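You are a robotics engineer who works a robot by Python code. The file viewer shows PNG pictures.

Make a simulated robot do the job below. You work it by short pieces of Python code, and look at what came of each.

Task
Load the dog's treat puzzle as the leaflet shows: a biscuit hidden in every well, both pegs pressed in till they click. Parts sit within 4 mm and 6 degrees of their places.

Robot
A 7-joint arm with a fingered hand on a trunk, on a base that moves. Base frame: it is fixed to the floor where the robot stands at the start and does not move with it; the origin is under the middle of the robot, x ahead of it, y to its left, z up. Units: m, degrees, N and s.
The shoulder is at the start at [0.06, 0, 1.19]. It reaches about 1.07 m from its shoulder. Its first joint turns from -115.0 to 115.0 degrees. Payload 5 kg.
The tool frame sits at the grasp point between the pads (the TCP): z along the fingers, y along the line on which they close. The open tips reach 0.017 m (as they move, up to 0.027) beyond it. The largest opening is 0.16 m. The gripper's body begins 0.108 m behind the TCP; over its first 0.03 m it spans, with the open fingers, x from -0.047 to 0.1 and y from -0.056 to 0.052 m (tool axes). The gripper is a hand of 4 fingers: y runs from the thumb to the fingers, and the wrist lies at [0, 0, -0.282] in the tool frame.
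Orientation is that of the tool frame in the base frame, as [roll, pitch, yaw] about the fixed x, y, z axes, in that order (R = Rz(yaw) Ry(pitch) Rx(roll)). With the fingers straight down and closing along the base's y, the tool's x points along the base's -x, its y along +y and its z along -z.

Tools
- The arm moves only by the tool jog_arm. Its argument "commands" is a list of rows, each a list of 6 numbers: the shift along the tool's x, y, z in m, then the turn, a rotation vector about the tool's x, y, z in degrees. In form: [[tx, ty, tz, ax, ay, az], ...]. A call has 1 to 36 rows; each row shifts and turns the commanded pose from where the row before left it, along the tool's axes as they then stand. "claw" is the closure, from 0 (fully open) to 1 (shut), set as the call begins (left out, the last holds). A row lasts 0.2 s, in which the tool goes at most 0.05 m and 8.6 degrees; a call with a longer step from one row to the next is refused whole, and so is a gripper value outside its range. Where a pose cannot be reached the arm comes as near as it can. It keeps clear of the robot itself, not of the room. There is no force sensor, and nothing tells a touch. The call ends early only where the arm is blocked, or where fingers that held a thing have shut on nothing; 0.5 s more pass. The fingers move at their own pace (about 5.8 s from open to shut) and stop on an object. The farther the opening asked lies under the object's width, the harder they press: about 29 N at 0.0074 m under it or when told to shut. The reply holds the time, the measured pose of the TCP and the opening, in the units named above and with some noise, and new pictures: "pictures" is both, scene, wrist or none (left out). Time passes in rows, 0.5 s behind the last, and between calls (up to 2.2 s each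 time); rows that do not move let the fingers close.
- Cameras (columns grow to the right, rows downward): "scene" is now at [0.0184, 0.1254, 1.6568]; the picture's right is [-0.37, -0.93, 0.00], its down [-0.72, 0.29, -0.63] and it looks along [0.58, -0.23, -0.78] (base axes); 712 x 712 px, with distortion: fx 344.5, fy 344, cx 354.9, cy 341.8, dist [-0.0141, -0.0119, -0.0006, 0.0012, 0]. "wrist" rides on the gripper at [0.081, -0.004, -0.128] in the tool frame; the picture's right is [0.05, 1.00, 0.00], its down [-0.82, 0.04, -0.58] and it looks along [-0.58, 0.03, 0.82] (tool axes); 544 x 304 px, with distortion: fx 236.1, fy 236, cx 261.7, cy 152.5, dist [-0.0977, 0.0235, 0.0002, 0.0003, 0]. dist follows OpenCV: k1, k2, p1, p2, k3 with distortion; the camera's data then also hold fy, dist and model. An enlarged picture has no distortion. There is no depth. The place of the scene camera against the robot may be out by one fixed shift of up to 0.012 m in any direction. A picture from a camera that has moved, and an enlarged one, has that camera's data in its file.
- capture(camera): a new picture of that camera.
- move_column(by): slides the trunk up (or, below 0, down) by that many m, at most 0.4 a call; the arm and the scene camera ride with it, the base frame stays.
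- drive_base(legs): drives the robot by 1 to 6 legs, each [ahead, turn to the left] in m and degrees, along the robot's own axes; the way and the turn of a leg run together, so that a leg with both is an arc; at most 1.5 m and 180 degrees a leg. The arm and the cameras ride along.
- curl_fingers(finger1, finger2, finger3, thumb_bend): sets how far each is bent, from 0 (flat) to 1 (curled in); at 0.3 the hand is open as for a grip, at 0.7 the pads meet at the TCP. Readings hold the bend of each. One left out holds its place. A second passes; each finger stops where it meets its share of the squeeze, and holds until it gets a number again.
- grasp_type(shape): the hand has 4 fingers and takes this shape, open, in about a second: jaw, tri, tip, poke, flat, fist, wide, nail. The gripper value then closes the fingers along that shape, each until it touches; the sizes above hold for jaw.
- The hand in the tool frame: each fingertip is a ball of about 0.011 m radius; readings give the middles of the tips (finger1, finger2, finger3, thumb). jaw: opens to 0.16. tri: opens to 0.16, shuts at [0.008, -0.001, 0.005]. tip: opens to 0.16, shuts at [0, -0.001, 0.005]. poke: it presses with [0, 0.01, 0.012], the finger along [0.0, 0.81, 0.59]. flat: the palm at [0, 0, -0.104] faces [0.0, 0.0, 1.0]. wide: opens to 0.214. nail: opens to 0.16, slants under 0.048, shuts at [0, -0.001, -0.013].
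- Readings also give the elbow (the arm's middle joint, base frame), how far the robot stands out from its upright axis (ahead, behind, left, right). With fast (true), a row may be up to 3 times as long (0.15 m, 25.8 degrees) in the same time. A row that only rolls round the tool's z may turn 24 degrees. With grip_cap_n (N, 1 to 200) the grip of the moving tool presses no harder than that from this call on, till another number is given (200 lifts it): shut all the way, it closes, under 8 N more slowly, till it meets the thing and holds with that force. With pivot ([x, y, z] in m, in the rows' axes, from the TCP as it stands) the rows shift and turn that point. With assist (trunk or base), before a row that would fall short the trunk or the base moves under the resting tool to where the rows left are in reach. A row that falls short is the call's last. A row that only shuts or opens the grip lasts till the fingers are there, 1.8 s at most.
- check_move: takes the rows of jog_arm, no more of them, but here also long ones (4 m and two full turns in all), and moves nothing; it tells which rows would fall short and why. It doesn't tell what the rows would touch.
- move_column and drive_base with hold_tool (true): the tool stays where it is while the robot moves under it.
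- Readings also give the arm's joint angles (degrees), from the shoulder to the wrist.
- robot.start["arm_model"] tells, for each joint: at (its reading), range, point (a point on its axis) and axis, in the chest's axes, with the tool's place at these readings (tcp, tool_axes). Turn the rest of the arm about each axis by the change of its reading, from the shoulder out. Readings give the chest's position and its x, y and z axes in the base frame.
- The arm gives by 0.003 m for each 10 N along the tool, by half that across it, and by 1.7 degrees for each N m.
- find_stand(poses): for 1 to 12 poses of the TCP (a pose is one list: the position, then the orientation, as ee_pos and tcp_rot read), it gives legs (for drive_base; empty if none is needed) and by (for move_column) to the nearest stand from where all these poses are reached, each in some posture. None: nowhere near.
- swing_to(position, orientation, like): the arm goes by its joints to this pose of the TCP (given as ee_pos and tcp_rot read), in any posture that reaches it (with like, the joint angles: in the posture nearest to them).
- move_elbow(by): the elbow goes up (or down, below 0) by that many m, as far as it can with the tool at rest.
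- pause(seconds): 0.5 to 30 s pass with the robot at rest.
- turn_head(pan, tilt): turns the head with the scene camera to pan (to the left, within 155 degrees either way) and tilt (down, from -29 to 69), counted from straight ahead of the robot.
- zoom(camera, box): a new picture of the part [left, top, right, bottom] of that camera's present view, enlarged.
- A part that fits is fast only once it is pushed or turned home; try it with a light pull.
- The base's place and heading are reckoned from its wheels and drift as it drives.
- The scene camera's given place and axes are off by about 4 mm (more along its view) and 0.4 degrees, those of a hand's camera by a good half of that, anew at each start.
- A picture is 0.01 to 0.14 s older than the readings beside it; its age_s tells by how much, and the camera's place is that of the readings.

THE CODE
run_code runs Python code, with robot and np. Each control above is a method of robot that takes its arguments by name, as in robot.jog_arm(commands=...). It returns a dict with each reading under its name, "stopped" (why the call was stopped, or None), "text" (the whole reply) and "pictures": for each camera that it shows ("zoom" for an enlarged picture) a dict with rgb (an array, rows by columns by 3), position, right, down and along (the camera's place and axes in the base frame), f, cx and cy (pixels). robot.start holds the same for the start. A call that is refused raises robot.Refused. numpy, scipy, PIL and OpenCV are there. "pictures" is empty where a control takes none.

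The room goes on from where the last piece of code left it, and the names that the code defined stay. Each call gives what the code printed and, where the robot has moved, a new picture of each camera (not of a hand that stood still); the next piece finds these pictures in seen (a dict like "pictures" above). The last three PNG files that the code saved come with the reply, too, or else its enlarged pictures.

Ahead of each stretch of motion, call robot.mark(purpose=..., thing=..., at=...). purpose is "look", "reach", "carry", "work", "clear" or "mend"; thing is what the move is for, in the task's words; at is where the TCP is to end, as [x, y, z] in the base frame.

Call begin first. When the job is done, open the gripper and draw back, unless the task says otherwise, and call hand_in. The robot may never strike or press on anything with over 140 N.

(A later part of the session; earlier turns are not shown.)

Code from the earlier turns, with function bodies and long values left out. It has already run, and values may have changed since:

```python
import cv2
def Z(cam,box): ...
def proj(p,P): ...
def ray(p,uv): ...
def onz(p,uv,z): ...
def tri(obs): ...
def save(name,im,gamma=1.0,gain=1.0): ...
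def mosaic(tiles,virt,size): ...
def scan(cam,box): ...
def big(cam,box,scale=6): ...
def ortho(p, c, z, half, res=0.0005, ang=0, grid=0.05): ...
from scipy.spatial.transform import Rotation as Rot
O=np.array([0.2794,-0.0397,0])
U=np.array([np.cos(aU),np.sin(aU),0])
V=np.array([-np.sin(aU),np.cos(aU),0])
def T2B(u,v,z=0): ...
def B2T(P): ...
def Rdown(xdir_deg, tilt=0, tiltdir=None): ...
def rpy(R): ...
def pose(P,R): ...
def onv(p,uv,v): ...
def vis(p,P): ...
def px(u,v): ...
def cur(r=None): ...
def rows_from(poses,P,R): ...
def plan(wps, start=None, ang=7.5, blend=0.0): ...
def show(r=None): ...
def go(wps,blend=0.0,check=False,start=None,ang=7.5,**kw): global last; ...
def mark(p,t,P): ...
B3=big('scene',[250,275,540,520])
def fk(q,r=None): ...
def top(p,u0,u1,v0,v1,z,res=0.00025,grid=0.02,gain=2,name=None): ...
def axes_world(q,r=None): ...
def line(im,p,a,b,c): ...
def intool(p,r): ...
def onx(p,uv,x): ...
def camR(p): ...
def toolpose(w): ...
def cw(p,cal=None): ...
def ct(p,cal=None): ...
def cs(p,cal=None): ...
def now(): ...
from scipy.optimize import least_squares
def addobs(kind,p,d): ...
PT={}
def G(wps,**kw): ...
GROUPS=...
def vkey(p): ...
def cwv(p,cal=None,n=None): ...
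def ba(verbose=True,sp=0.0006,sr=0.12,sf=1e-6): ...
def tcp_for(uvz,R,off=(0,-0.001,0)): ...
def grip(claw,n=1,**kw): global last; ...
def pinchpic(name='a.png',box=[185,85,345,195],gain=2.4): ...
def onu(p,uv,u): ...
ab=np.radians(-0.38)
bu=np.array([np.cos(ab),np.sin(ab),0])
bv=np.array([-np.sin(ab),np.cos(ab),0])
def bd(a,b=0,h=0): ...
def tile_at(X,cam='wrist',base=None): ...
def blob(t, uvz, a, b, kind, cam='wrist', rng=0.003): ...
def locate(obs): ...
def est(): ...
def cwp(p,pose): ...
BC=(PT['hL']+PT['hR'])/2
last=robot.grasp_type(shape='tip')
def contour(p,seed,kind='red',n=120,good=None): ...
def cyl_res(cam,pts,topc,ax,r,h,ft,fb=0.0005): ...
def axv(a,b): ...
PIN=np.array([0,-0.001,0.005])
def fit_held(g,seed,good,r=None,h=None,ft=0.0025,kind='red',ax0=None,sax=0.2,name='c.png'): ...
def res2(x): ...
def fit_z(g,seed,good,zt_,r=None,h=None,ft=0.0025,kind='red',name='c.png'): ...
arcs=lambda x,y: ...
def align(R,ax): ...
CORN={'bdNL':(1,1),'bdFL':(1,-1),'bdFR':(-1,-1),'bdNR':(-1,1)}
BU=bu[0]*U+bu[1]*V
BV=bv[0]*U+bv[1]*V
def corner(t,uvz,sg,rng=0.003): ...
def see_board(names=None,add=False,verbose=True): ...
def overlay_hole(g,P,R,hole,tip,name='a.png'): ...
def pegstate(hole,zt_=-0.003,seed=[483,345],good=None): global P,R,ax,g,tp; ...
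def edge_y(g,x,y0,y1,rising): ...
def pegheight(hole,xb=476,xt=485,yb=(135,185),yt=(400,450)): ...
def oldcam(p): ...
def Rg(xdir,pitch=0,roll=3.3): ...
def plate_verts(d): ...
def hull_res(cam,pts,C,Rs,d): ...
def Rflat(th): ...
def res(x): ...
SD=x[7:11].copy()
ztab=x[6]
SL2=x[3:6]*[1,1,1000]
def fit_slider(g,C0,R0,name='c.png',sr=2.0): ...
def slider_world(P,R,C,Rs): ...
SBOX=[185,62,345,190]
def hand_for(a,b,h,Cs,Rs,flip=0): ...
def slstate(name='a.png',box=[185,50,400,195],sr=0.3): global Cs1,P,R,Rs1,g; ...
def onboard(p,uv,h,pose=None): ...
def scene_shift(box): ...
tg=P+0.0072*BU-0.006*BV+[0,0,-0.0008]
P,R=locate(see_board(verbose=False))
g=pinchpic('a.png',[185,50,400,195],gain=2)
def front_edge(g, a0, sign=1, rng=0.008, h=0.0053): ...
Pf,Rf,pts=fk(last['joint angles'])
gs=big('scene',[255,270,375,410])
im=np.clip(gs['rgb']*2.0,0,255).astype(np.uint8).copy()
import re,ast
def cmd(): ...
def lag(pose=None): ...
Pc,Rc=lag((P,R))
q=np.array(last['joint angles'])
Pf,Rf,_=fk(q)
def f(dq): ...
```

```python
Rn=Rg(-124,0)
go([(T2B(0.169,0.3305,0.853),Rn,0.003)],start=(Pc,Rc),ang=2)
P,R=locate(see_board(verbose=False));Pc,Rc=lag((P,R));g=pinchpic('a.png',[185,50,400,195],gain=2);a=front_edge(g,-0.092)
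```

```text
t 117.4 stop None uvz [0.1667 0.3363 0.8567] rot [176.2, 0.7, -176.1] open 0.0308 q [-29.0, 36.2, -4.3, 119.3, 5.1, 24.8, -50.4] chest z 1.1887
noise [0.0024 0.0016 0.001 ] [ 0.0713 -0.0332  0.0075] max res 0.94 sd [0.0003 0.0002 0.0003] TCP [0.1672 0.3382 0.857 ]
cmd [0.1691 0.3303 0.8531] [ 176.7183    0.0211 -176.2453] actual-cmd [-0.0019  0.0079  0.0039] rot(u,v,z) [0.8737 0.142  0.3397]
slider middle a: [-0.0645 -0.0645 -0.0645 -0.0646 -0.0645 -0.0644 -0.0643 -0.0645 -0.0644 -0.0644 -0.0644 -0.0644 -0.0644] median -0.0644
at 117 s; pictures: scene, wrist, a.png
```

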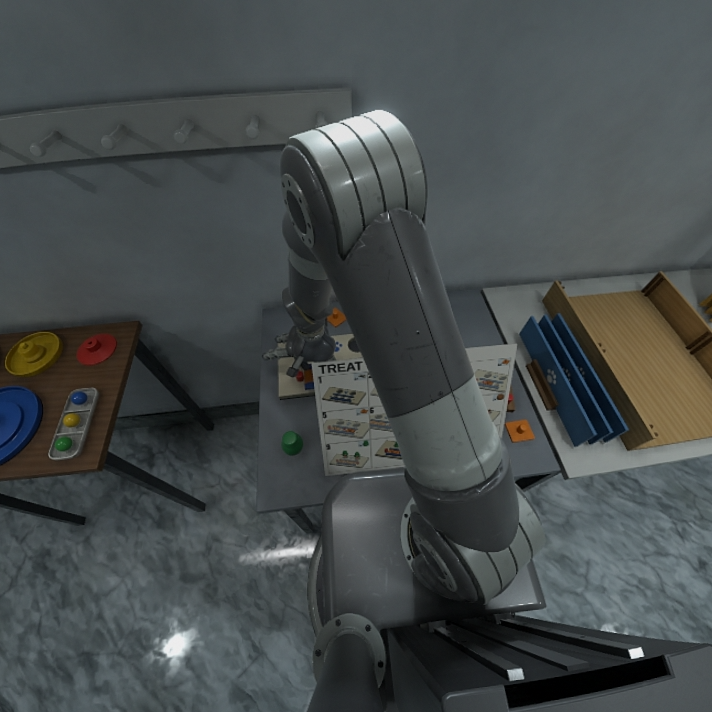

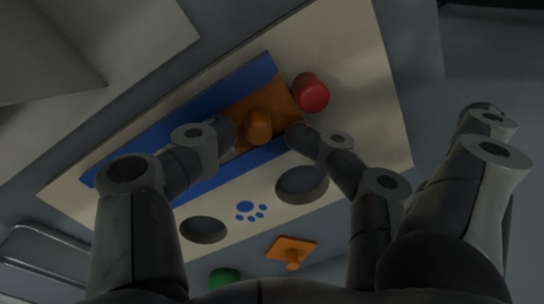

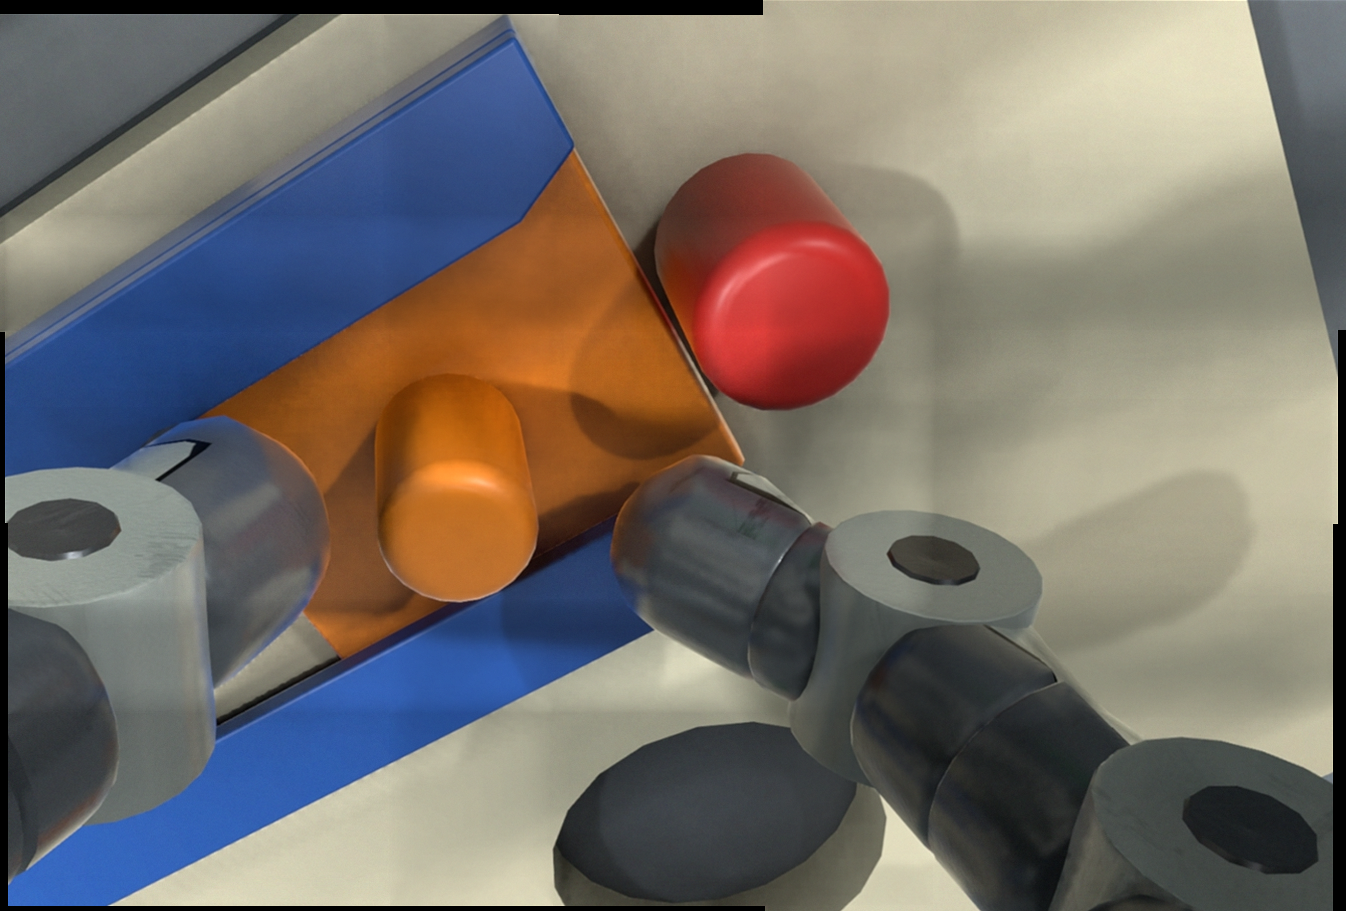

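```python
print(last['fingertips'])
go([(T2B(0.168,0.3365,0.861),Rn,0.004)],start=(Pc,Rc))
P,R=locate(see_board());Pc,Rc=lag((P,R));print(last['fingertips']);g=pinchpic('a.png',[185,50,400,195],gain=2);a=front_edge(g,-0.092)
```

```text
[[0.0304, 0.1251, -0.0151], [-0.0004, 0.0252, 0.006], [-0.0298, 0.124, -0.0132], [0.0001, -0.0303, 0.005]]
t 118.5 stop None uvz [0.1684 0.3354 0.8604] rot [176.5, 0.1, -176.3] open 0.0288 q [-28.8, 35.8, -4.4, 118.7, 4.6, 26.5, -50.7] chest z 1.1887
paw d [-0.0003 -0.0029]
p1 d [-0.0004 -0.0029]
p2 d [-0.0003 -0.0028]
p3 d [-0.0003 -0.0028]
p4 d [-0.0002 -0.0028]
bdFL d [-0.0014 -0.0026]
bdNR d [-0.0001 -0.0028]
noise [ 0.0031  0.0018 -0.0007] [-0.1196 -0.0391 -0.1373] max res 1.43 sd [0.0002 0.0002 0.0002] TCP [0.1682 0.34   0.8614]
cmd [0.1677 0.3364 0.8608] [ 176.6496   -0.0043 -176.2802] actual-cmd [0.0004 0.0036 0.0005] rot(u,v,z) [ 0.189  -0.0804 -0.2361]
[[0.0304, 0.1251, -0.0151], [-0.0004, 0.0252, 0.006], [-0.0298, 0.124, -0.0132], [-0.0002, -0.0288, 0.004]]
slider middle a: [-0.0645 -0.0645 -0.0645 -0.0645 -0.0645 -0.0644 -0.0644 -0.0645 -0.0643 -0.0643 -0.0643 -0.0643 -0.0644] median -0.0644
at 118 s; pictures: scene, wrist, a.png
```

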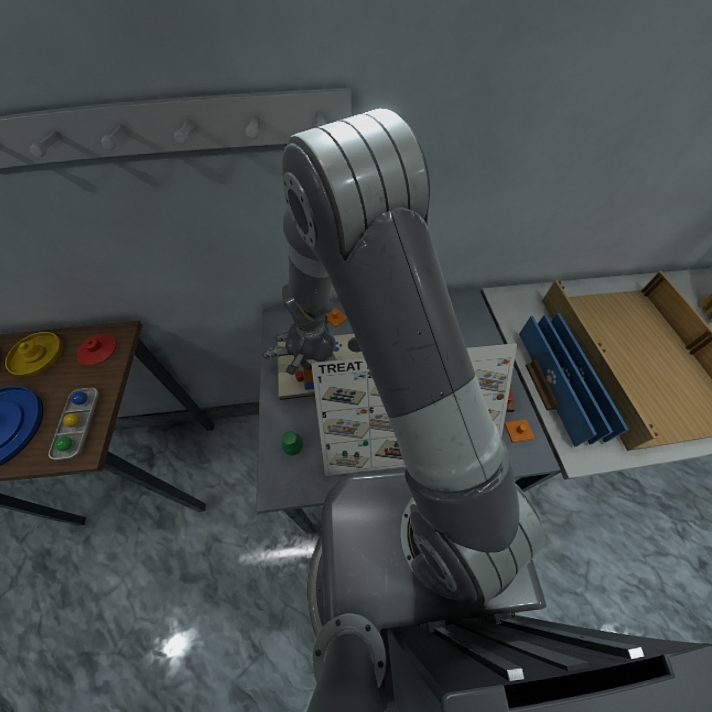

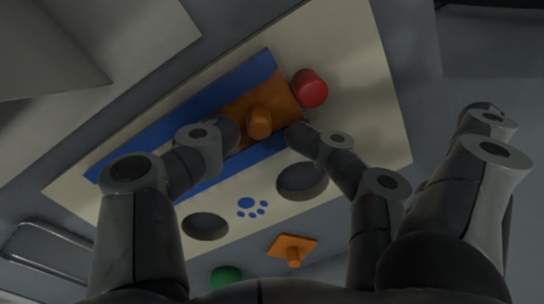

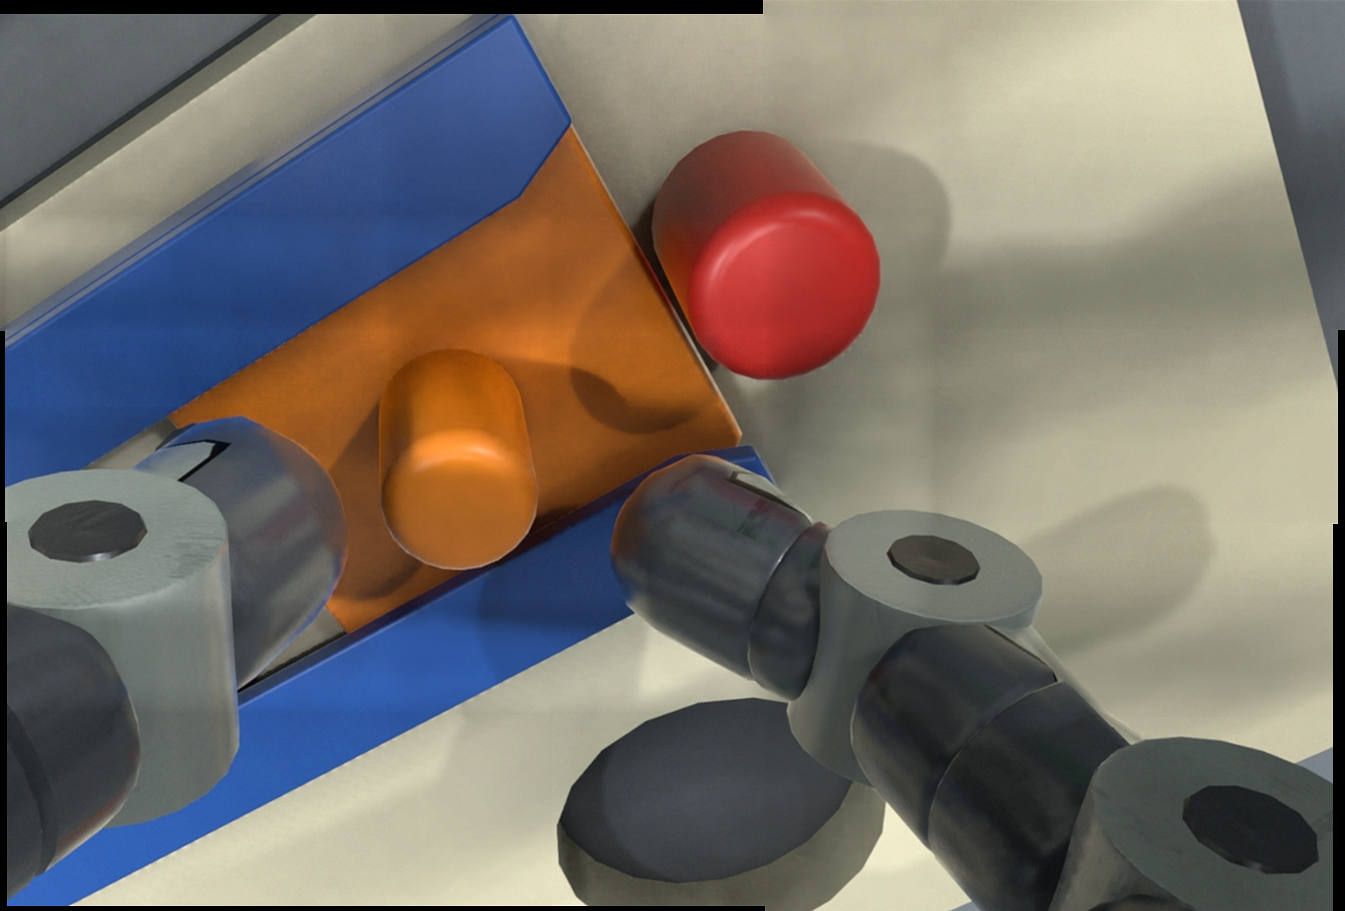

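```python
save('a.png',scene_shift([250,300,368,418]),gain=1.8)
def scene_board():
    out={}
    for k in('bdNL','bdFL','bdFR'):
        t=tile_at(T2B(*PT0[k]),'scene');_cw=globals()['cw'];globals()['cw']=cs
        try: a=corner(t,PT[k],CORN[k],0.005);b=corner(B3,PT0[k],CORN[k])
        finally: globals()['cw']=_cw
        if a and b: out[k]=a[1]-b[1];print(k,(a[1]-b[1])[:2])
    im=scene_shift([270,420,330,480]).astype(np.float32);print('static shift px',cv2.phaseCorrelate(im[...,0],im[...,1],cv2.createHanningWindow(im.shape[1::-1],cv2.CV_32F)))
    return out
PT0={k:v.copy() for k,v in PT.items()}
sb=scene_board()
```

```text
static shift px ((-0.6802333069641122, 1.6757355214800214), 0.7682926599479016)
at 118 s; pictures: a.png
```

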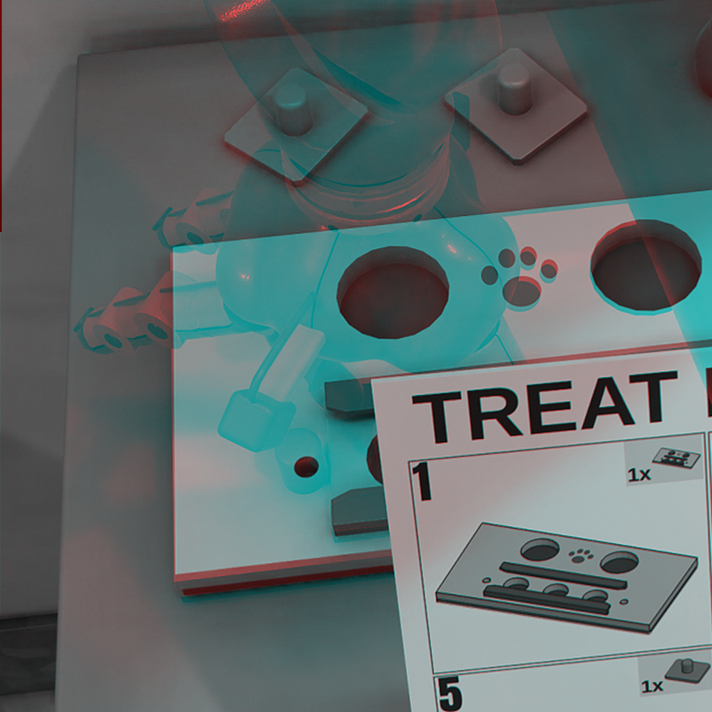

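```python
def move_board(d,dang=0):
    global BC,ab,bu,bv,BU,BV
    Rz=Rot.from_euler('z',dang,degrees=True).as_matrix()
    for k in GROUPS['board']:
        if k in PT: PT[k]=BC+Rz@(PT[k]-BC)+np.r_[d,0]
    BC=BC+np.r_[d,0];ab+=np.radians(dang);bu=np.array([np.cos(ab),np.sin(ab),0]);bv=np.array([-np.sin(ab),np.cos(ab),0]);BU=bu[0]*U+bu[1]*V;BV=bv[0]*U+bv[1]*V
move_board([-0.0005,-0.0035],0.1)
Rn=Rg(-108,0);F2=np.array(last['fingertips'][1])
go([(tcp_for(bd(-0.082,0.011,0.0294),Rn,F2),Rn,0.003),(tcp_for(bd(-0.0768,0.011,0.0294),Rn,F2),None,0.002)],start=(Pc,Rc),ang=5)
P,R=locate(see_board(verbose=False));Pc,Rc=lag((P,R));g=pinchpic('a.png',[185,50,400,195],gain=2);a=front_edge(g,-0.091)
print('finger',B2T(P+R@last['fingertips'][1])-BC)
```

```text
t 120.2 stop None uvz [0.1815 0.3358 0.8566] rot [176.7, 0.1, -160.1] open 0.028 q [-22.4, 36.2, 0.7, 119.0, -1.1, 26.5, -64.1] chest z 1.1888
noise [ 0.0015 -0.0005  0.0002] [-0.0279 -0.0369 -0.1286] max res 0.7 sd [0.0001 0.0001 0.0001] TCP [0.1805 0.3353 0.8567]
cmd [0.1811 0.3351 0.8574] [ 176.7765   -0.0208 -160.1877] actual-cmd [-0.0006  0.0003 -0.0007] rot(u,v,z) [ 0.1519 -0.006   0.1155]
slider middle a: [-0.0609 -0.0609 -0.0609 -0.0609 -0.0609 -0.0608 -0.0608 -0.0607 -0.0607 -0.0607 -0.0606 -0.0606 -0.0606] median -0.0608
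finger [-0.077   0.0115  0.0289]
at 120 s; pictures: scene, wrist, a.png
```

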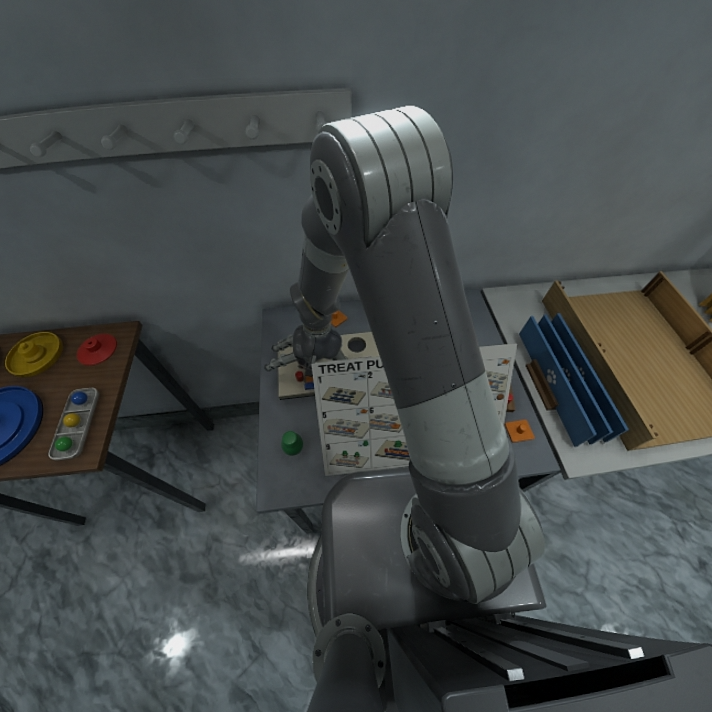

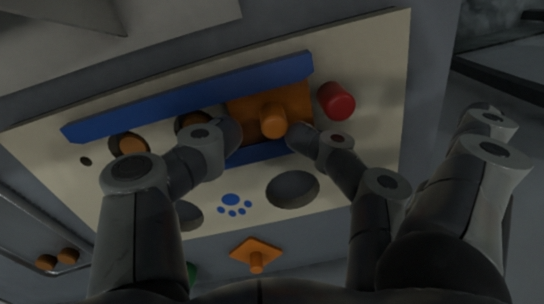

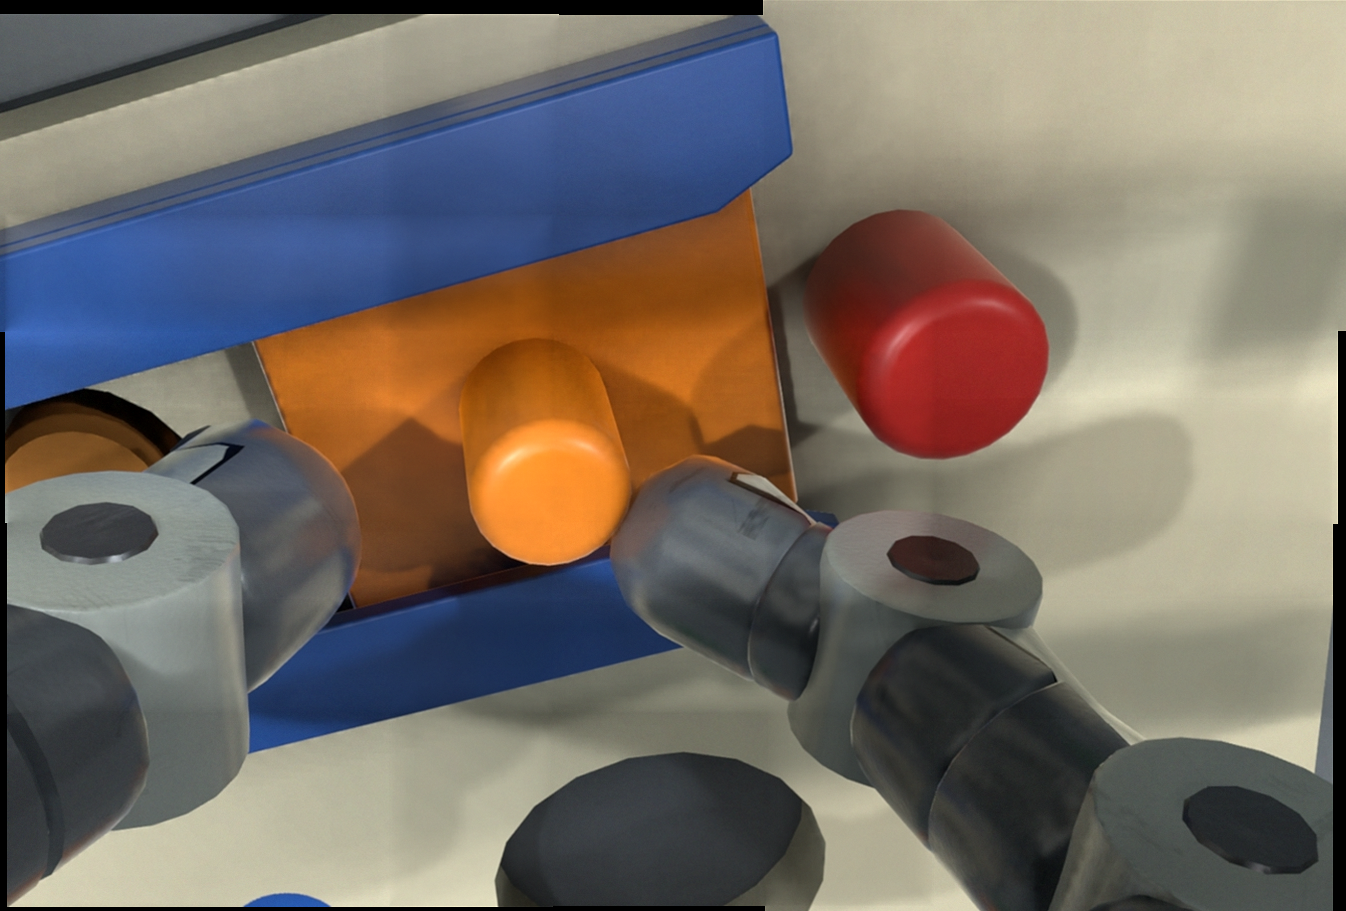

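```python
RS=Rg(-90,6)
tg=tcp_for([SL2[0],SL2[1],ztab+0.021],RS,PIN)
mark('reach','second slider',tg)
go([(Pc+[0,0,0.018]-0.004*U+0.006*V,Rn,0.009),(tg+[0,0,0.042]-0.012*V,RS,0.026),(tg+[0,0,0.02],None,0.01)],start=(Pc,Rc),blend=0.015)
Pc,Rc=lag();P,R=est();P=(P+Pc)/2
g=pinchpic('a.png',[185,50,345,195],gain=2)
Cs,Rs=fit_slider(g,R.T@(T2B(SL2[0],SL2[1],ztab)-P),R.T@Rflat(SL2[2]),name='a.png',sr=0.15)
print('slider',B2T(P+R@Cs),last['fingertips'])
```

```text
t 123.5 stop None uvz [0.2446 0.5468 0.8464] rot [176.5, 6.0, -142.1] open 0.028 q [-8.7, 53.5, 4.2, 84.0, -12.2, 42.1, -92.0] chest z 1.1889
cmd [0.2439 0.548  0.8453] [ 176.649     5.9936 -142.1626] actual-cmd [ 0.0006 -0.0004  0.0016] rot(u,v,z) [-0.0409  0.1371  0.0214]
in tool [ 0.0043 -0.0026  0.0462] change [-0.      0.001  -0.0003] [-0.142  -0.1118  0.0152] inl 233
slider [0.2439 0.5483 0.7996] [[0.0304, 0.1251, -0.0151], [-0.0004, 0.0252, 0.006], [-0.0298, 0.124, -0.0132], [-0.0002, -0.0249, 0.0044]]
at 123 s; pictures: scene, wrist, a.png
```

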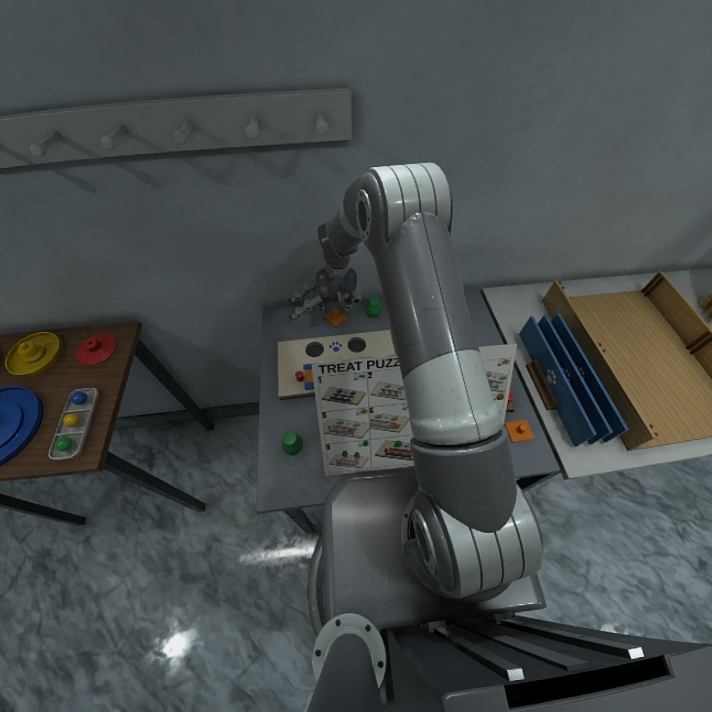

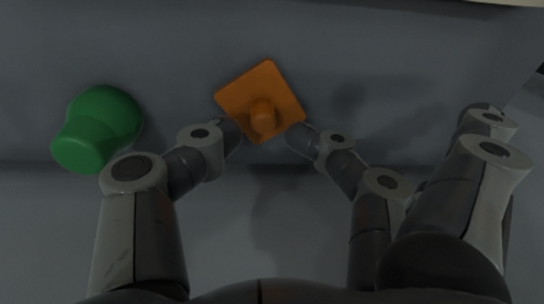

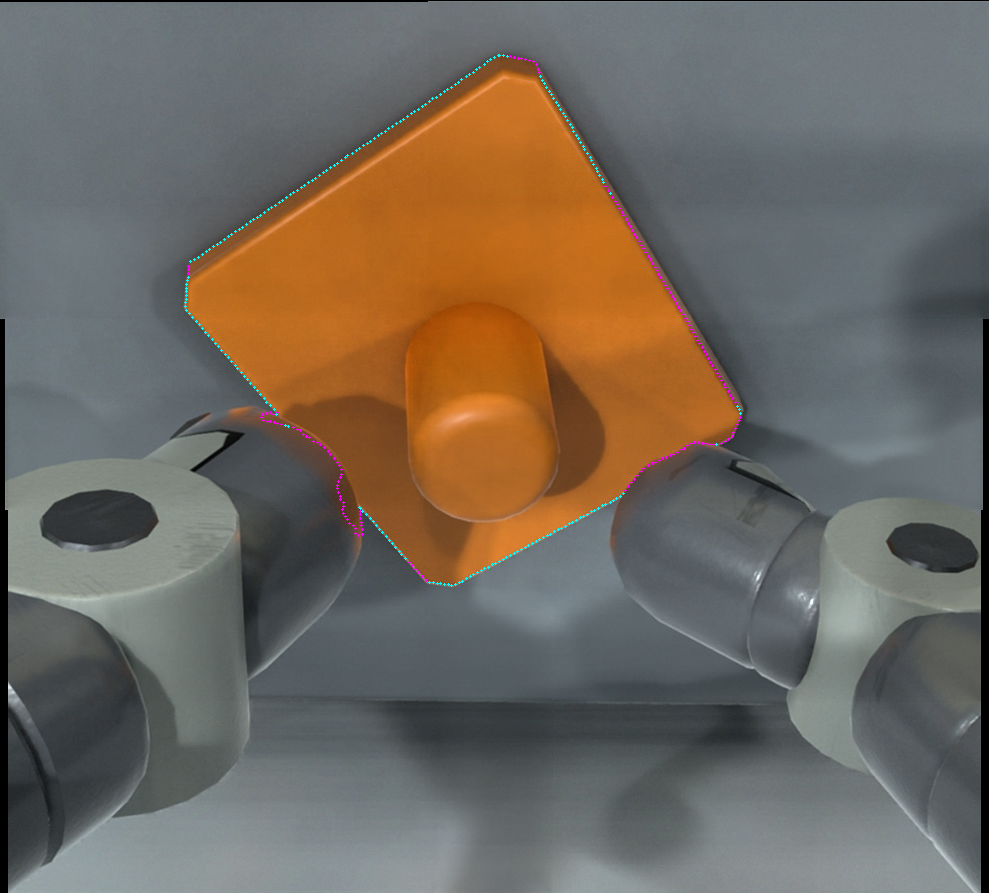

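```python
gC2=big('wrist',[40,75,160,185]);poseC2=(P,R)
Cw=T2B(0.2441,0.5483,0.7995);PINk=np.array([0,-0.0003,0.005])
go([(Cw+[0,0,0.0238]-RS@PINk,RS,0.006)],start=(Pc,Rc))
Pc,Rc=lag();P,R=est();g=pinchpic('a.png',SBOX,gain=2)
Cs,Rs=fit_slider(g,R.T@(Cw-P),R.T@Rflat(SL2[2]),name='a.png',sr=0.15)
print('knob at pinch height, in tool',Cs+Rs[:,2]*(0.005-Cs[2])/Rs[2,2],'h',(0.005-Cs[2])/Rs[2,2],last['fingertips'][1::2])
```

```text
t 124.5 stop None uvz [0.2427 0.5467 0.8283] rot [176.5, 6.0, -142.2] open 0.028 q [-8.8, 55.3, 4.2, 83.6, -12.0, 40.4, -91.3] chest z 1.1889
cmd [0.2442 0.5476 0.8283] [ 176.7177    5.996  -142.2176] actual-cmd [-0.0012 -0.0005  0.0001] rot(u,v,z) [0.0243 0.142  0.0007]
in tool [ 0.0022 -0.0024  0.0284] change [ 0.0004  0.0004 -0.0003] [-0.0037  0.0317 -0.0011] inl 203
knob at pinch height, in tool [-0.0003 -0.001   0.005 ] h 0.023580420221105087 [[-0.0004, 0.0252, 0.006], [-0.0002, -0.0249, 0.0044]]
at 124 s; pictures: scene, wrist, a.png
```

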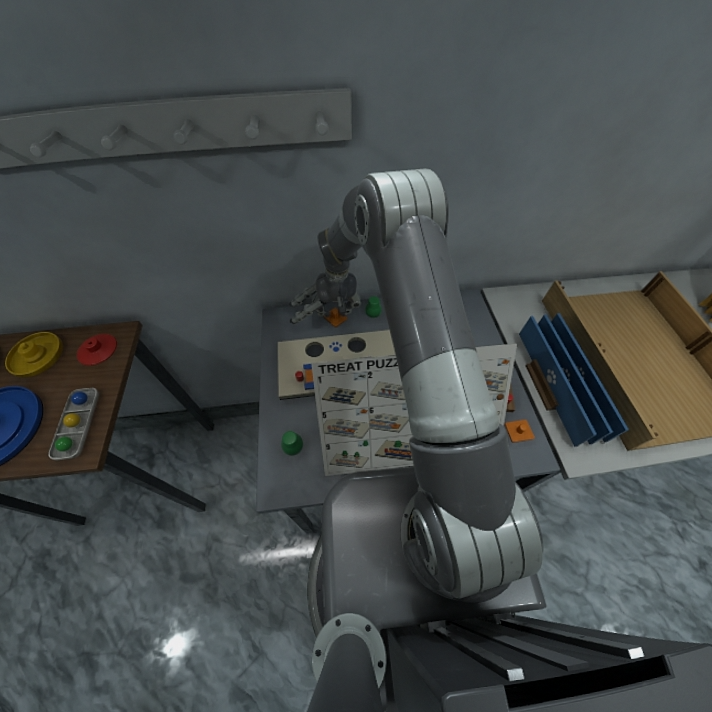

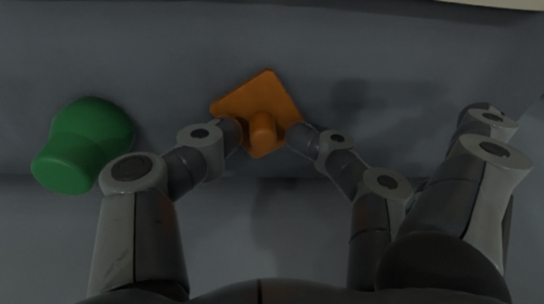

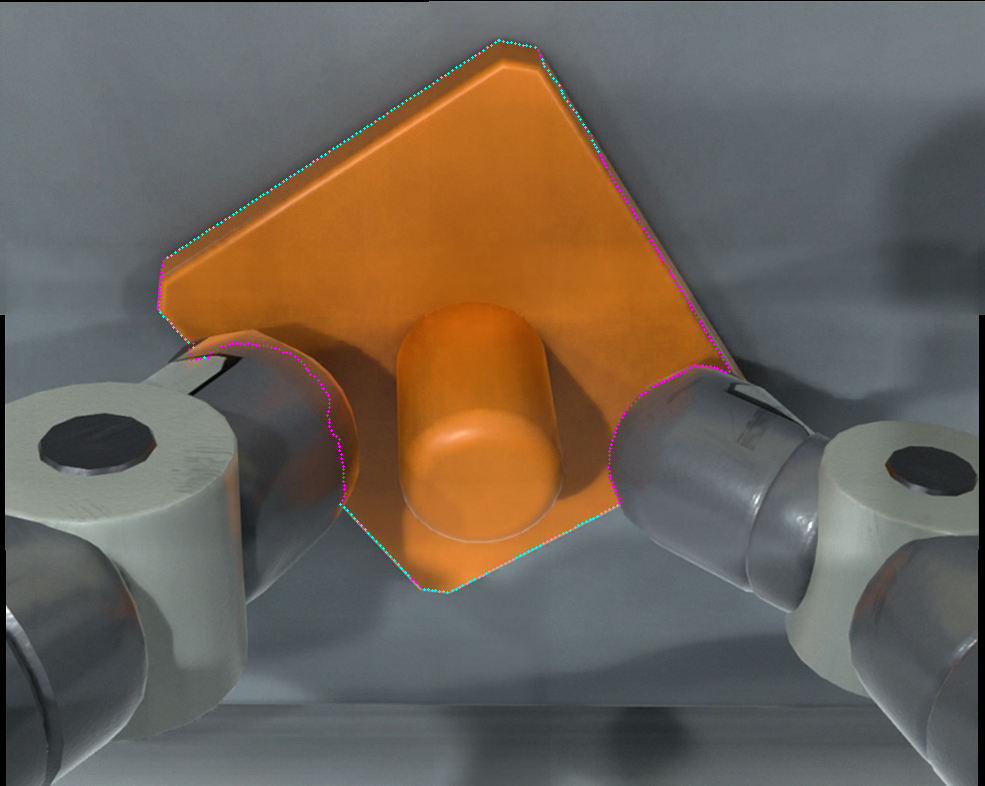

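```python
grip(1.0,grip_cap_n=10)
P,R=est();g=pinchpic('a.png',SBOX,gain=2)
Cs,Rs=fit_slider(g,Cs,Rs,name='a.png',sr=0.3);print('pinch point in slider frame',Rs.T@(PIN-Cs))
mark('carry','second slider to the right end of the rails',T2B(*bd(0.132,0,0.028)))
go([(Pc+[0,0,0.016],Rc,0.008),(Pc+[0,0,0.03]-0.004*V,Rc,0.015)],start=(Pc,Rc));P,R=est()
g=pinchpic('b.png',SBOX,gain=2);Cs1,Rs1=fit_slider(g,Cs,Rs,name='b.png',sr=0.3);slider_world(P,R,Cs1,Rs1)
```

```text
t 126.0 stop None uvz [0.2428 0.5468 0.8281] rot [176.5, 6.0, -142.1] open 0.0156 q [-8.8, 55.3, 4.2, 83.6, -12.0, 40.3, -91.3] chest z 1.1889
[0.0002, 0.0181, 0.0051] [-0.0005, -0.0182, 0.0036] [0.13, 0.67, 0.14, 0.67]
in tool [ 0.0019 -0.0016  0.0279] change [-0.0003  0.0009 -0.0006] [-0.1992 -0.4347  0.2055] inl 183
pinch point in slider frame [0.0007 0.0004 0.0229]
t 127.1 stop None uvz [0.2422 0.5436 0.8592] rot [176.5, 6.1, -142.1] open 0.0155 q [-8.7, 51.7, 4.5, 85.4, -12.6, 42.4, -91.7] chest z 1.1888
in tool [ 0.0025 -0.0011  0.0271] change [ 0.0006  0.0004 -0.0007] [-0.0178  0.1996 -0.0183] inl 178
slider on board (a,b,h) [0.0072 0.2123 0.0087] rot xyz [ -0.1027   0.3487 -53.8967]
at 127 s; pictures: scene, wrist, a.png, b.png
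```

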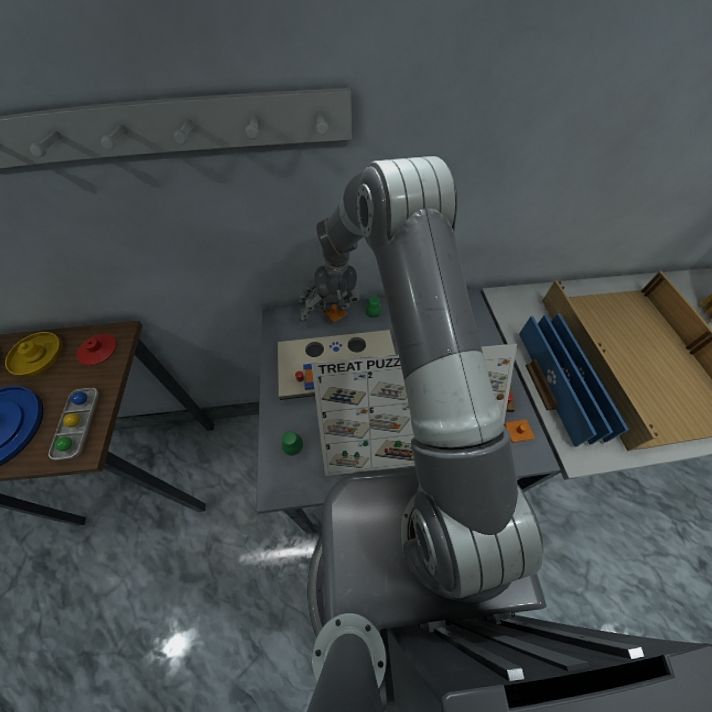

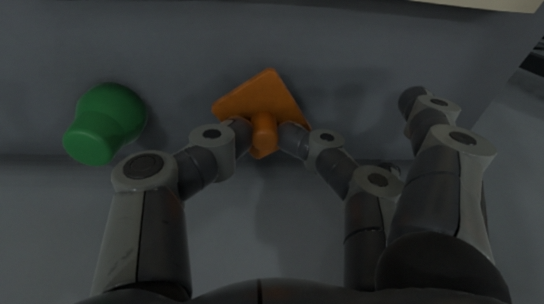

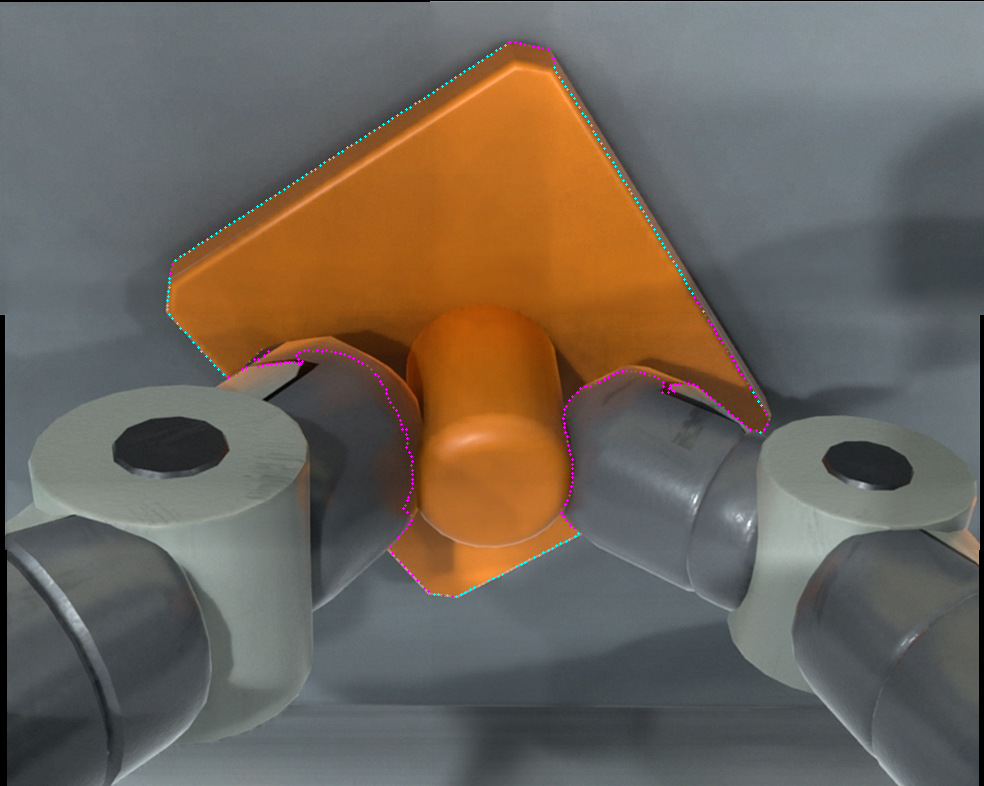

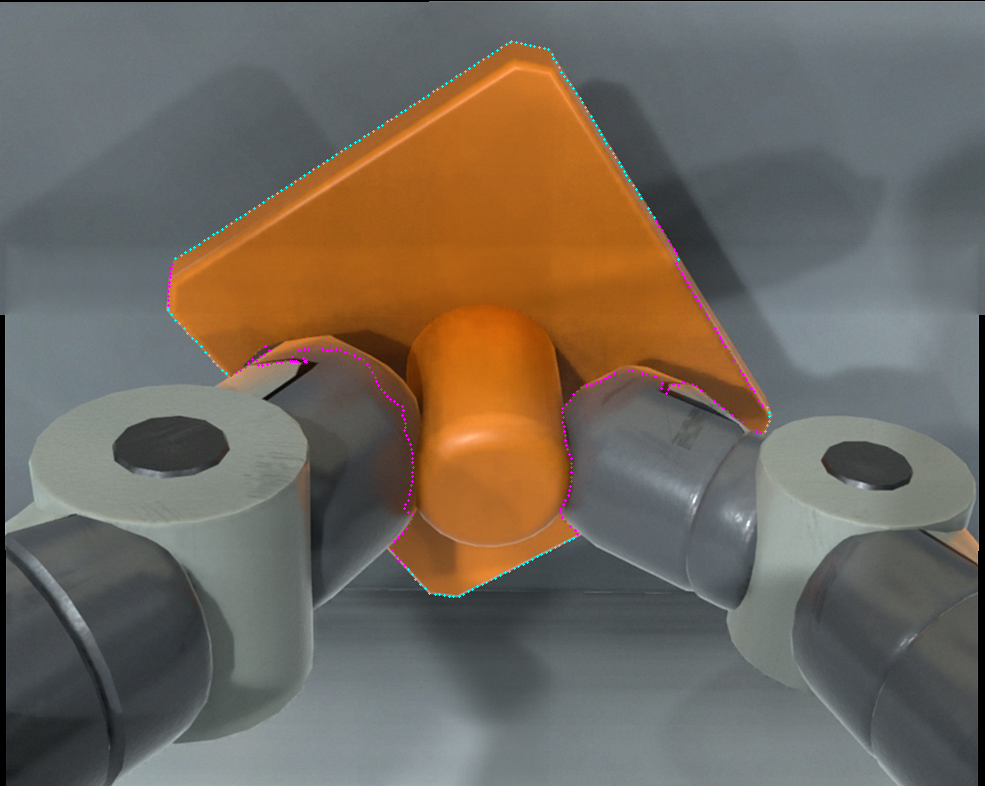

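```python
Cs=np.array([0.0017,-0.0015,0.0283]);Rs=R.T@Rflat(SL2[2]-0.2)
def hand_for(a,b,h,Cs,Rs,flip=0):
    Rh=Rflat(np.degrees(ab)+flip)@Rs.T
    return T2B(*bd(a,b,h))-Rh@Cs,Rh
def slider_world(P,R,C,Rs):
    Rw=Rflat(np.degrees(ab)).T@R@Rs;d=B2T(P+R@C)-BC;e=Rot.from_matrix(Rw).as_euler('xyz',degrees=True);abh=np.array([d@bu,d@bv,d[2]])
    print('slider on board (a,b,h)',abh,'rot xyz',e);return abh,e
def yaw(R,a): return Rot.from_euler('z',a,degrees=True).as_matrix()@R
Pc,Rc=cmd();Ph,Rh=hand_for(0.131,0,0.005,Cs,Rs,180)
w=[(T2B(0.245,0.525,0.876),Rc,0.014),(T2B(0.262,0.425,0.878),yaw(Rc,-28),0.026),(Ph+[0,0,0.02],yaw(Rh,8),0.024),(Ph,Rh,0.007)]
go(w,start=(Pc,Rc),blend=0.02,ang=8.4,check=True)
go(w,start=(Pc,Rc),blend=0.02,ang=8.4)
slstate(box=[130,40,360,195],sr=0.15);Pc,Rc=lag((P,R))
```

```text
20 every row is in reach
fingertips at the last pose, as now bent (base frame): [[0.858, -0.09, 0.856], [0.781, -0.123, 0.853], [0.861, -0.149, 0.862], [0.746, -0.124, 0.852]]
t 131.4 stop None uvz [0.3633 0.3342 0.8575] rot [176.8, 6.3, 92.0] open 0.015 q [-36.5, 40.8, -34.4, 122.3, 24.7, 32.4, 3.0] chest z 1.189
['bdFR']
in tool [ 0.0016 -0.0015  0.0294] change [-0.0001 -0.      0.0011] [-0.0082 -0.0314 -0.0373] inl 165
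slider on board (a,b,h) [0.1315 0.0016 0.0046] rot xyz [   0.3361    0.0777 -179.9305]
cmd [0.3624 0.3317 0.8568] [176.5      6.0362  91.9456] actual-cmd [0.001  0.0021 0.0005] rot(u,v,z) [-0.3515 -0.0427  0.0447]
at 131 s; pictures: scene, wrist, a.png
```

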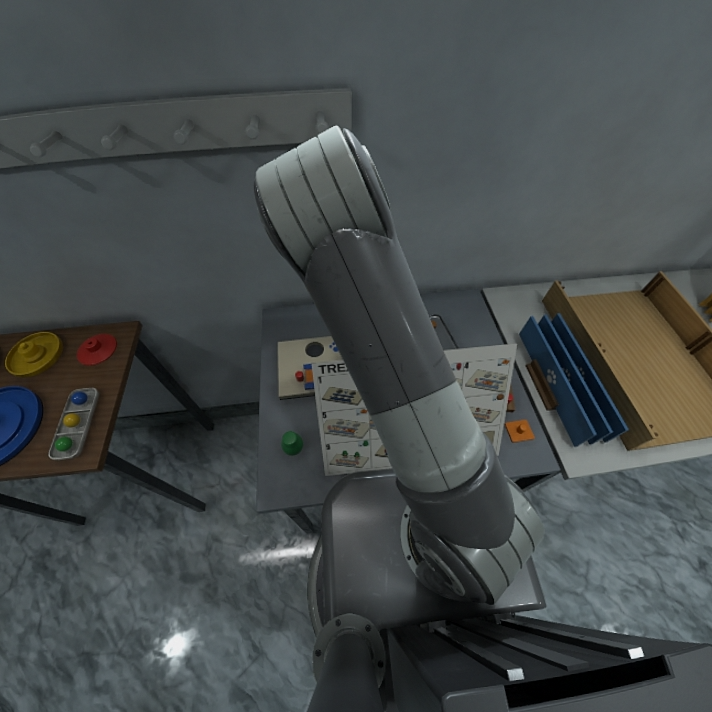

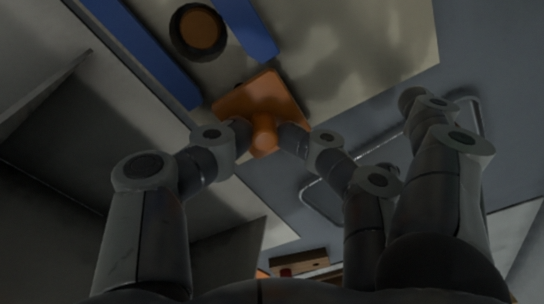

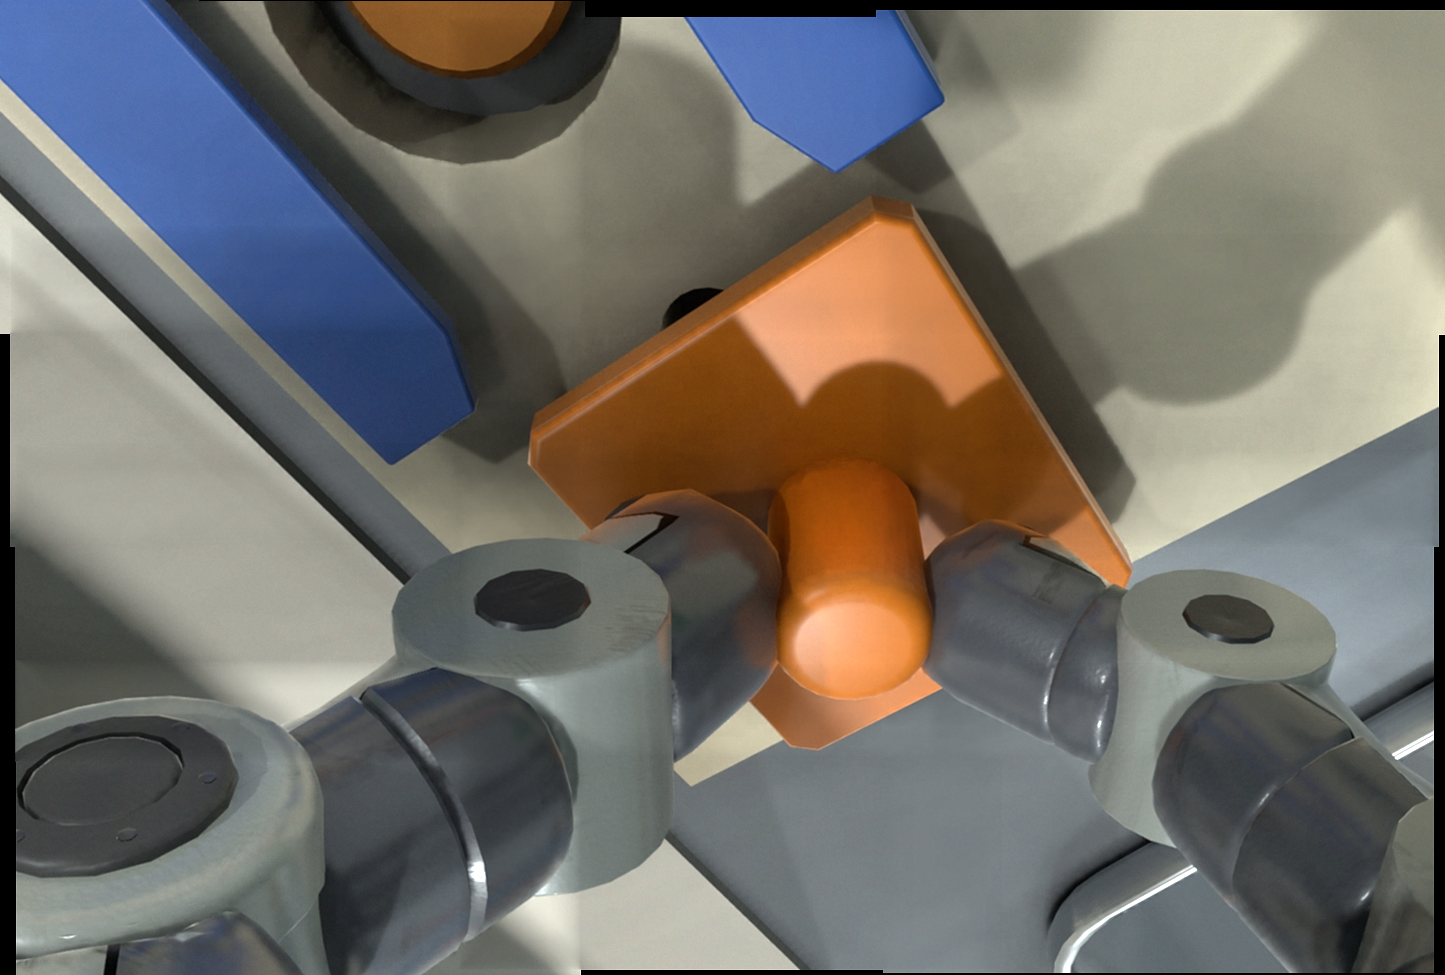

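```python
ob=see_board(verbose=False)+[(g,'bdNR',np.array([692,785.]))]
P,R=locate(ob)
rc=[[391,464],[476,410],[448,328],[944,100],[836,173],[752,119]]
print(onboard(g,rc,0.0105))
for k,(a,b) in {'rNR':(0.0952,-0.0365),'rFR':(0.0952,0.0365),'rNL':(-0.0952,-0.0365),'rFL':(-0.0952,0.0365)}.items(): PT[k]=bd(a,b,0.0103)
P,R=locate(ob+[(g,'rNR',np.array(rc[0])),(g,'rFR',np.array(rc[3]))]);print(onboard(g,rc,0.0103))
abh,e=slider_world(P,R,Cs,Rs);slider_world(P,R,Cs1,Rs1)
```

```text
noise [-0.0003  0.0002  0.0002] [-0.0336  0.0446  0.0729] max res 0.43 sd [0.0002 0.0002 0.0002] TCP [0.3633 0.3334 0.8573]
[[ 0.0954 -0.0375]
 [ 0.0955 -0.0247]
 [ 0.0863 -0.0205]
 [ 0.0952  0.0363]
 [ 0.0954  0.0235]
 [ 0.0862  0.0194]]
noise [-0.      0.0002 -0.0004] [-0.1506 -0.0721 -0.0034] max res 2.86 sd [0.0001 0.0001 0.0002] TCP [0.3634 0.3337 0.8567]
[[ 0.0953 -0.0369]
 [ 0.0955 -0.0242]
 [ 0.0863 -0.02  ]
 [ 0.0952  0.0366]
 [ 0.0954  0.0239]
 [ 0.0863  0.0198]]
slider on board (a,b,h) [0.1313 0.0015 0.0051] rot xyz [   0.3101    0.2144 -179.9475]
slider on board (a,b,h) [0.1315 0.0014 0.0039] rot xyz [   0.3261    0.2441 -179.9114]
at 131 s; pictures: 1246_zoom.png, 1247_zoom.png, 1248_zoom.png
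```

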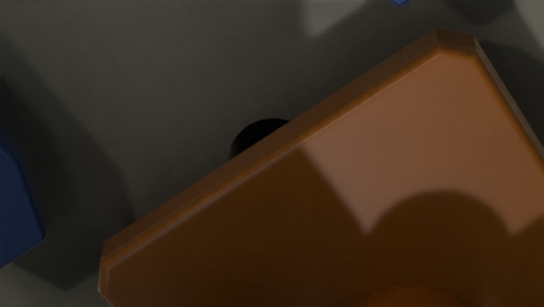

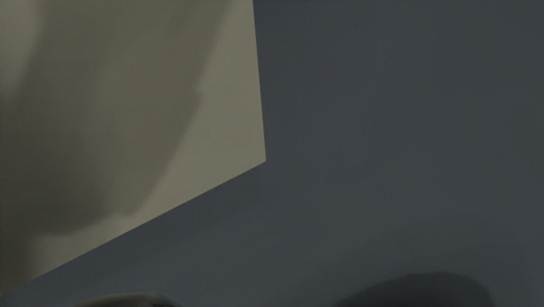

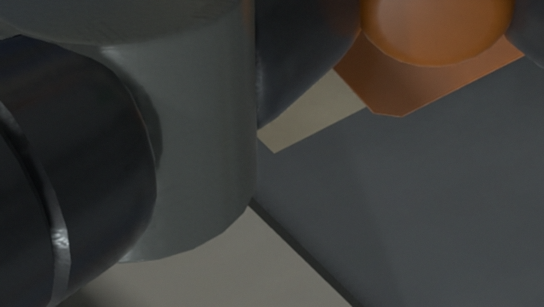

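```python
for k,(a,b) in {'rNR':(0.0953,-0.0369),'rFR':(0.0953,0.0367),'rNL':(-0.0952,-0.0369),'rFL':(-0.0952,0.0367)}.items(): PT[k]=bd(a,b,0.0103)
mark('work','slide the second slider over the middle well',T2B(*bd(0.0,-0.02,0.03)))
P1=Pc-0.0012*BV+[0,0,-0.0052]-0.001*BU
go([(P1,Rc,0.0026),(P1-0.017*BU,Rc,0.004)],start=(Pc,Rc))
Pc,Rc=lag();P,R=est();g=pinchpic('a.png',[130,40,360,195],gain=2)
```

```text
t 133.5 stop None uvz [0.3457 0.3318 0.8516] rot [176.8, 6.2, 92.1] open 0.015 q [-38.5, 41.3, -33.9, 122.4, 25.4, 32.0, 5.0] chest z 1.189
cmd [0.3442 0.3306 0.8515] [176.5323   6.0697  91.9608] actual-cmd [ 0.001  -0.0002  0.0002] rot(u,v,z) [-0.2407  0.0522  0.1439]
at 134 s; pictures: scene, wrist, a.png
```

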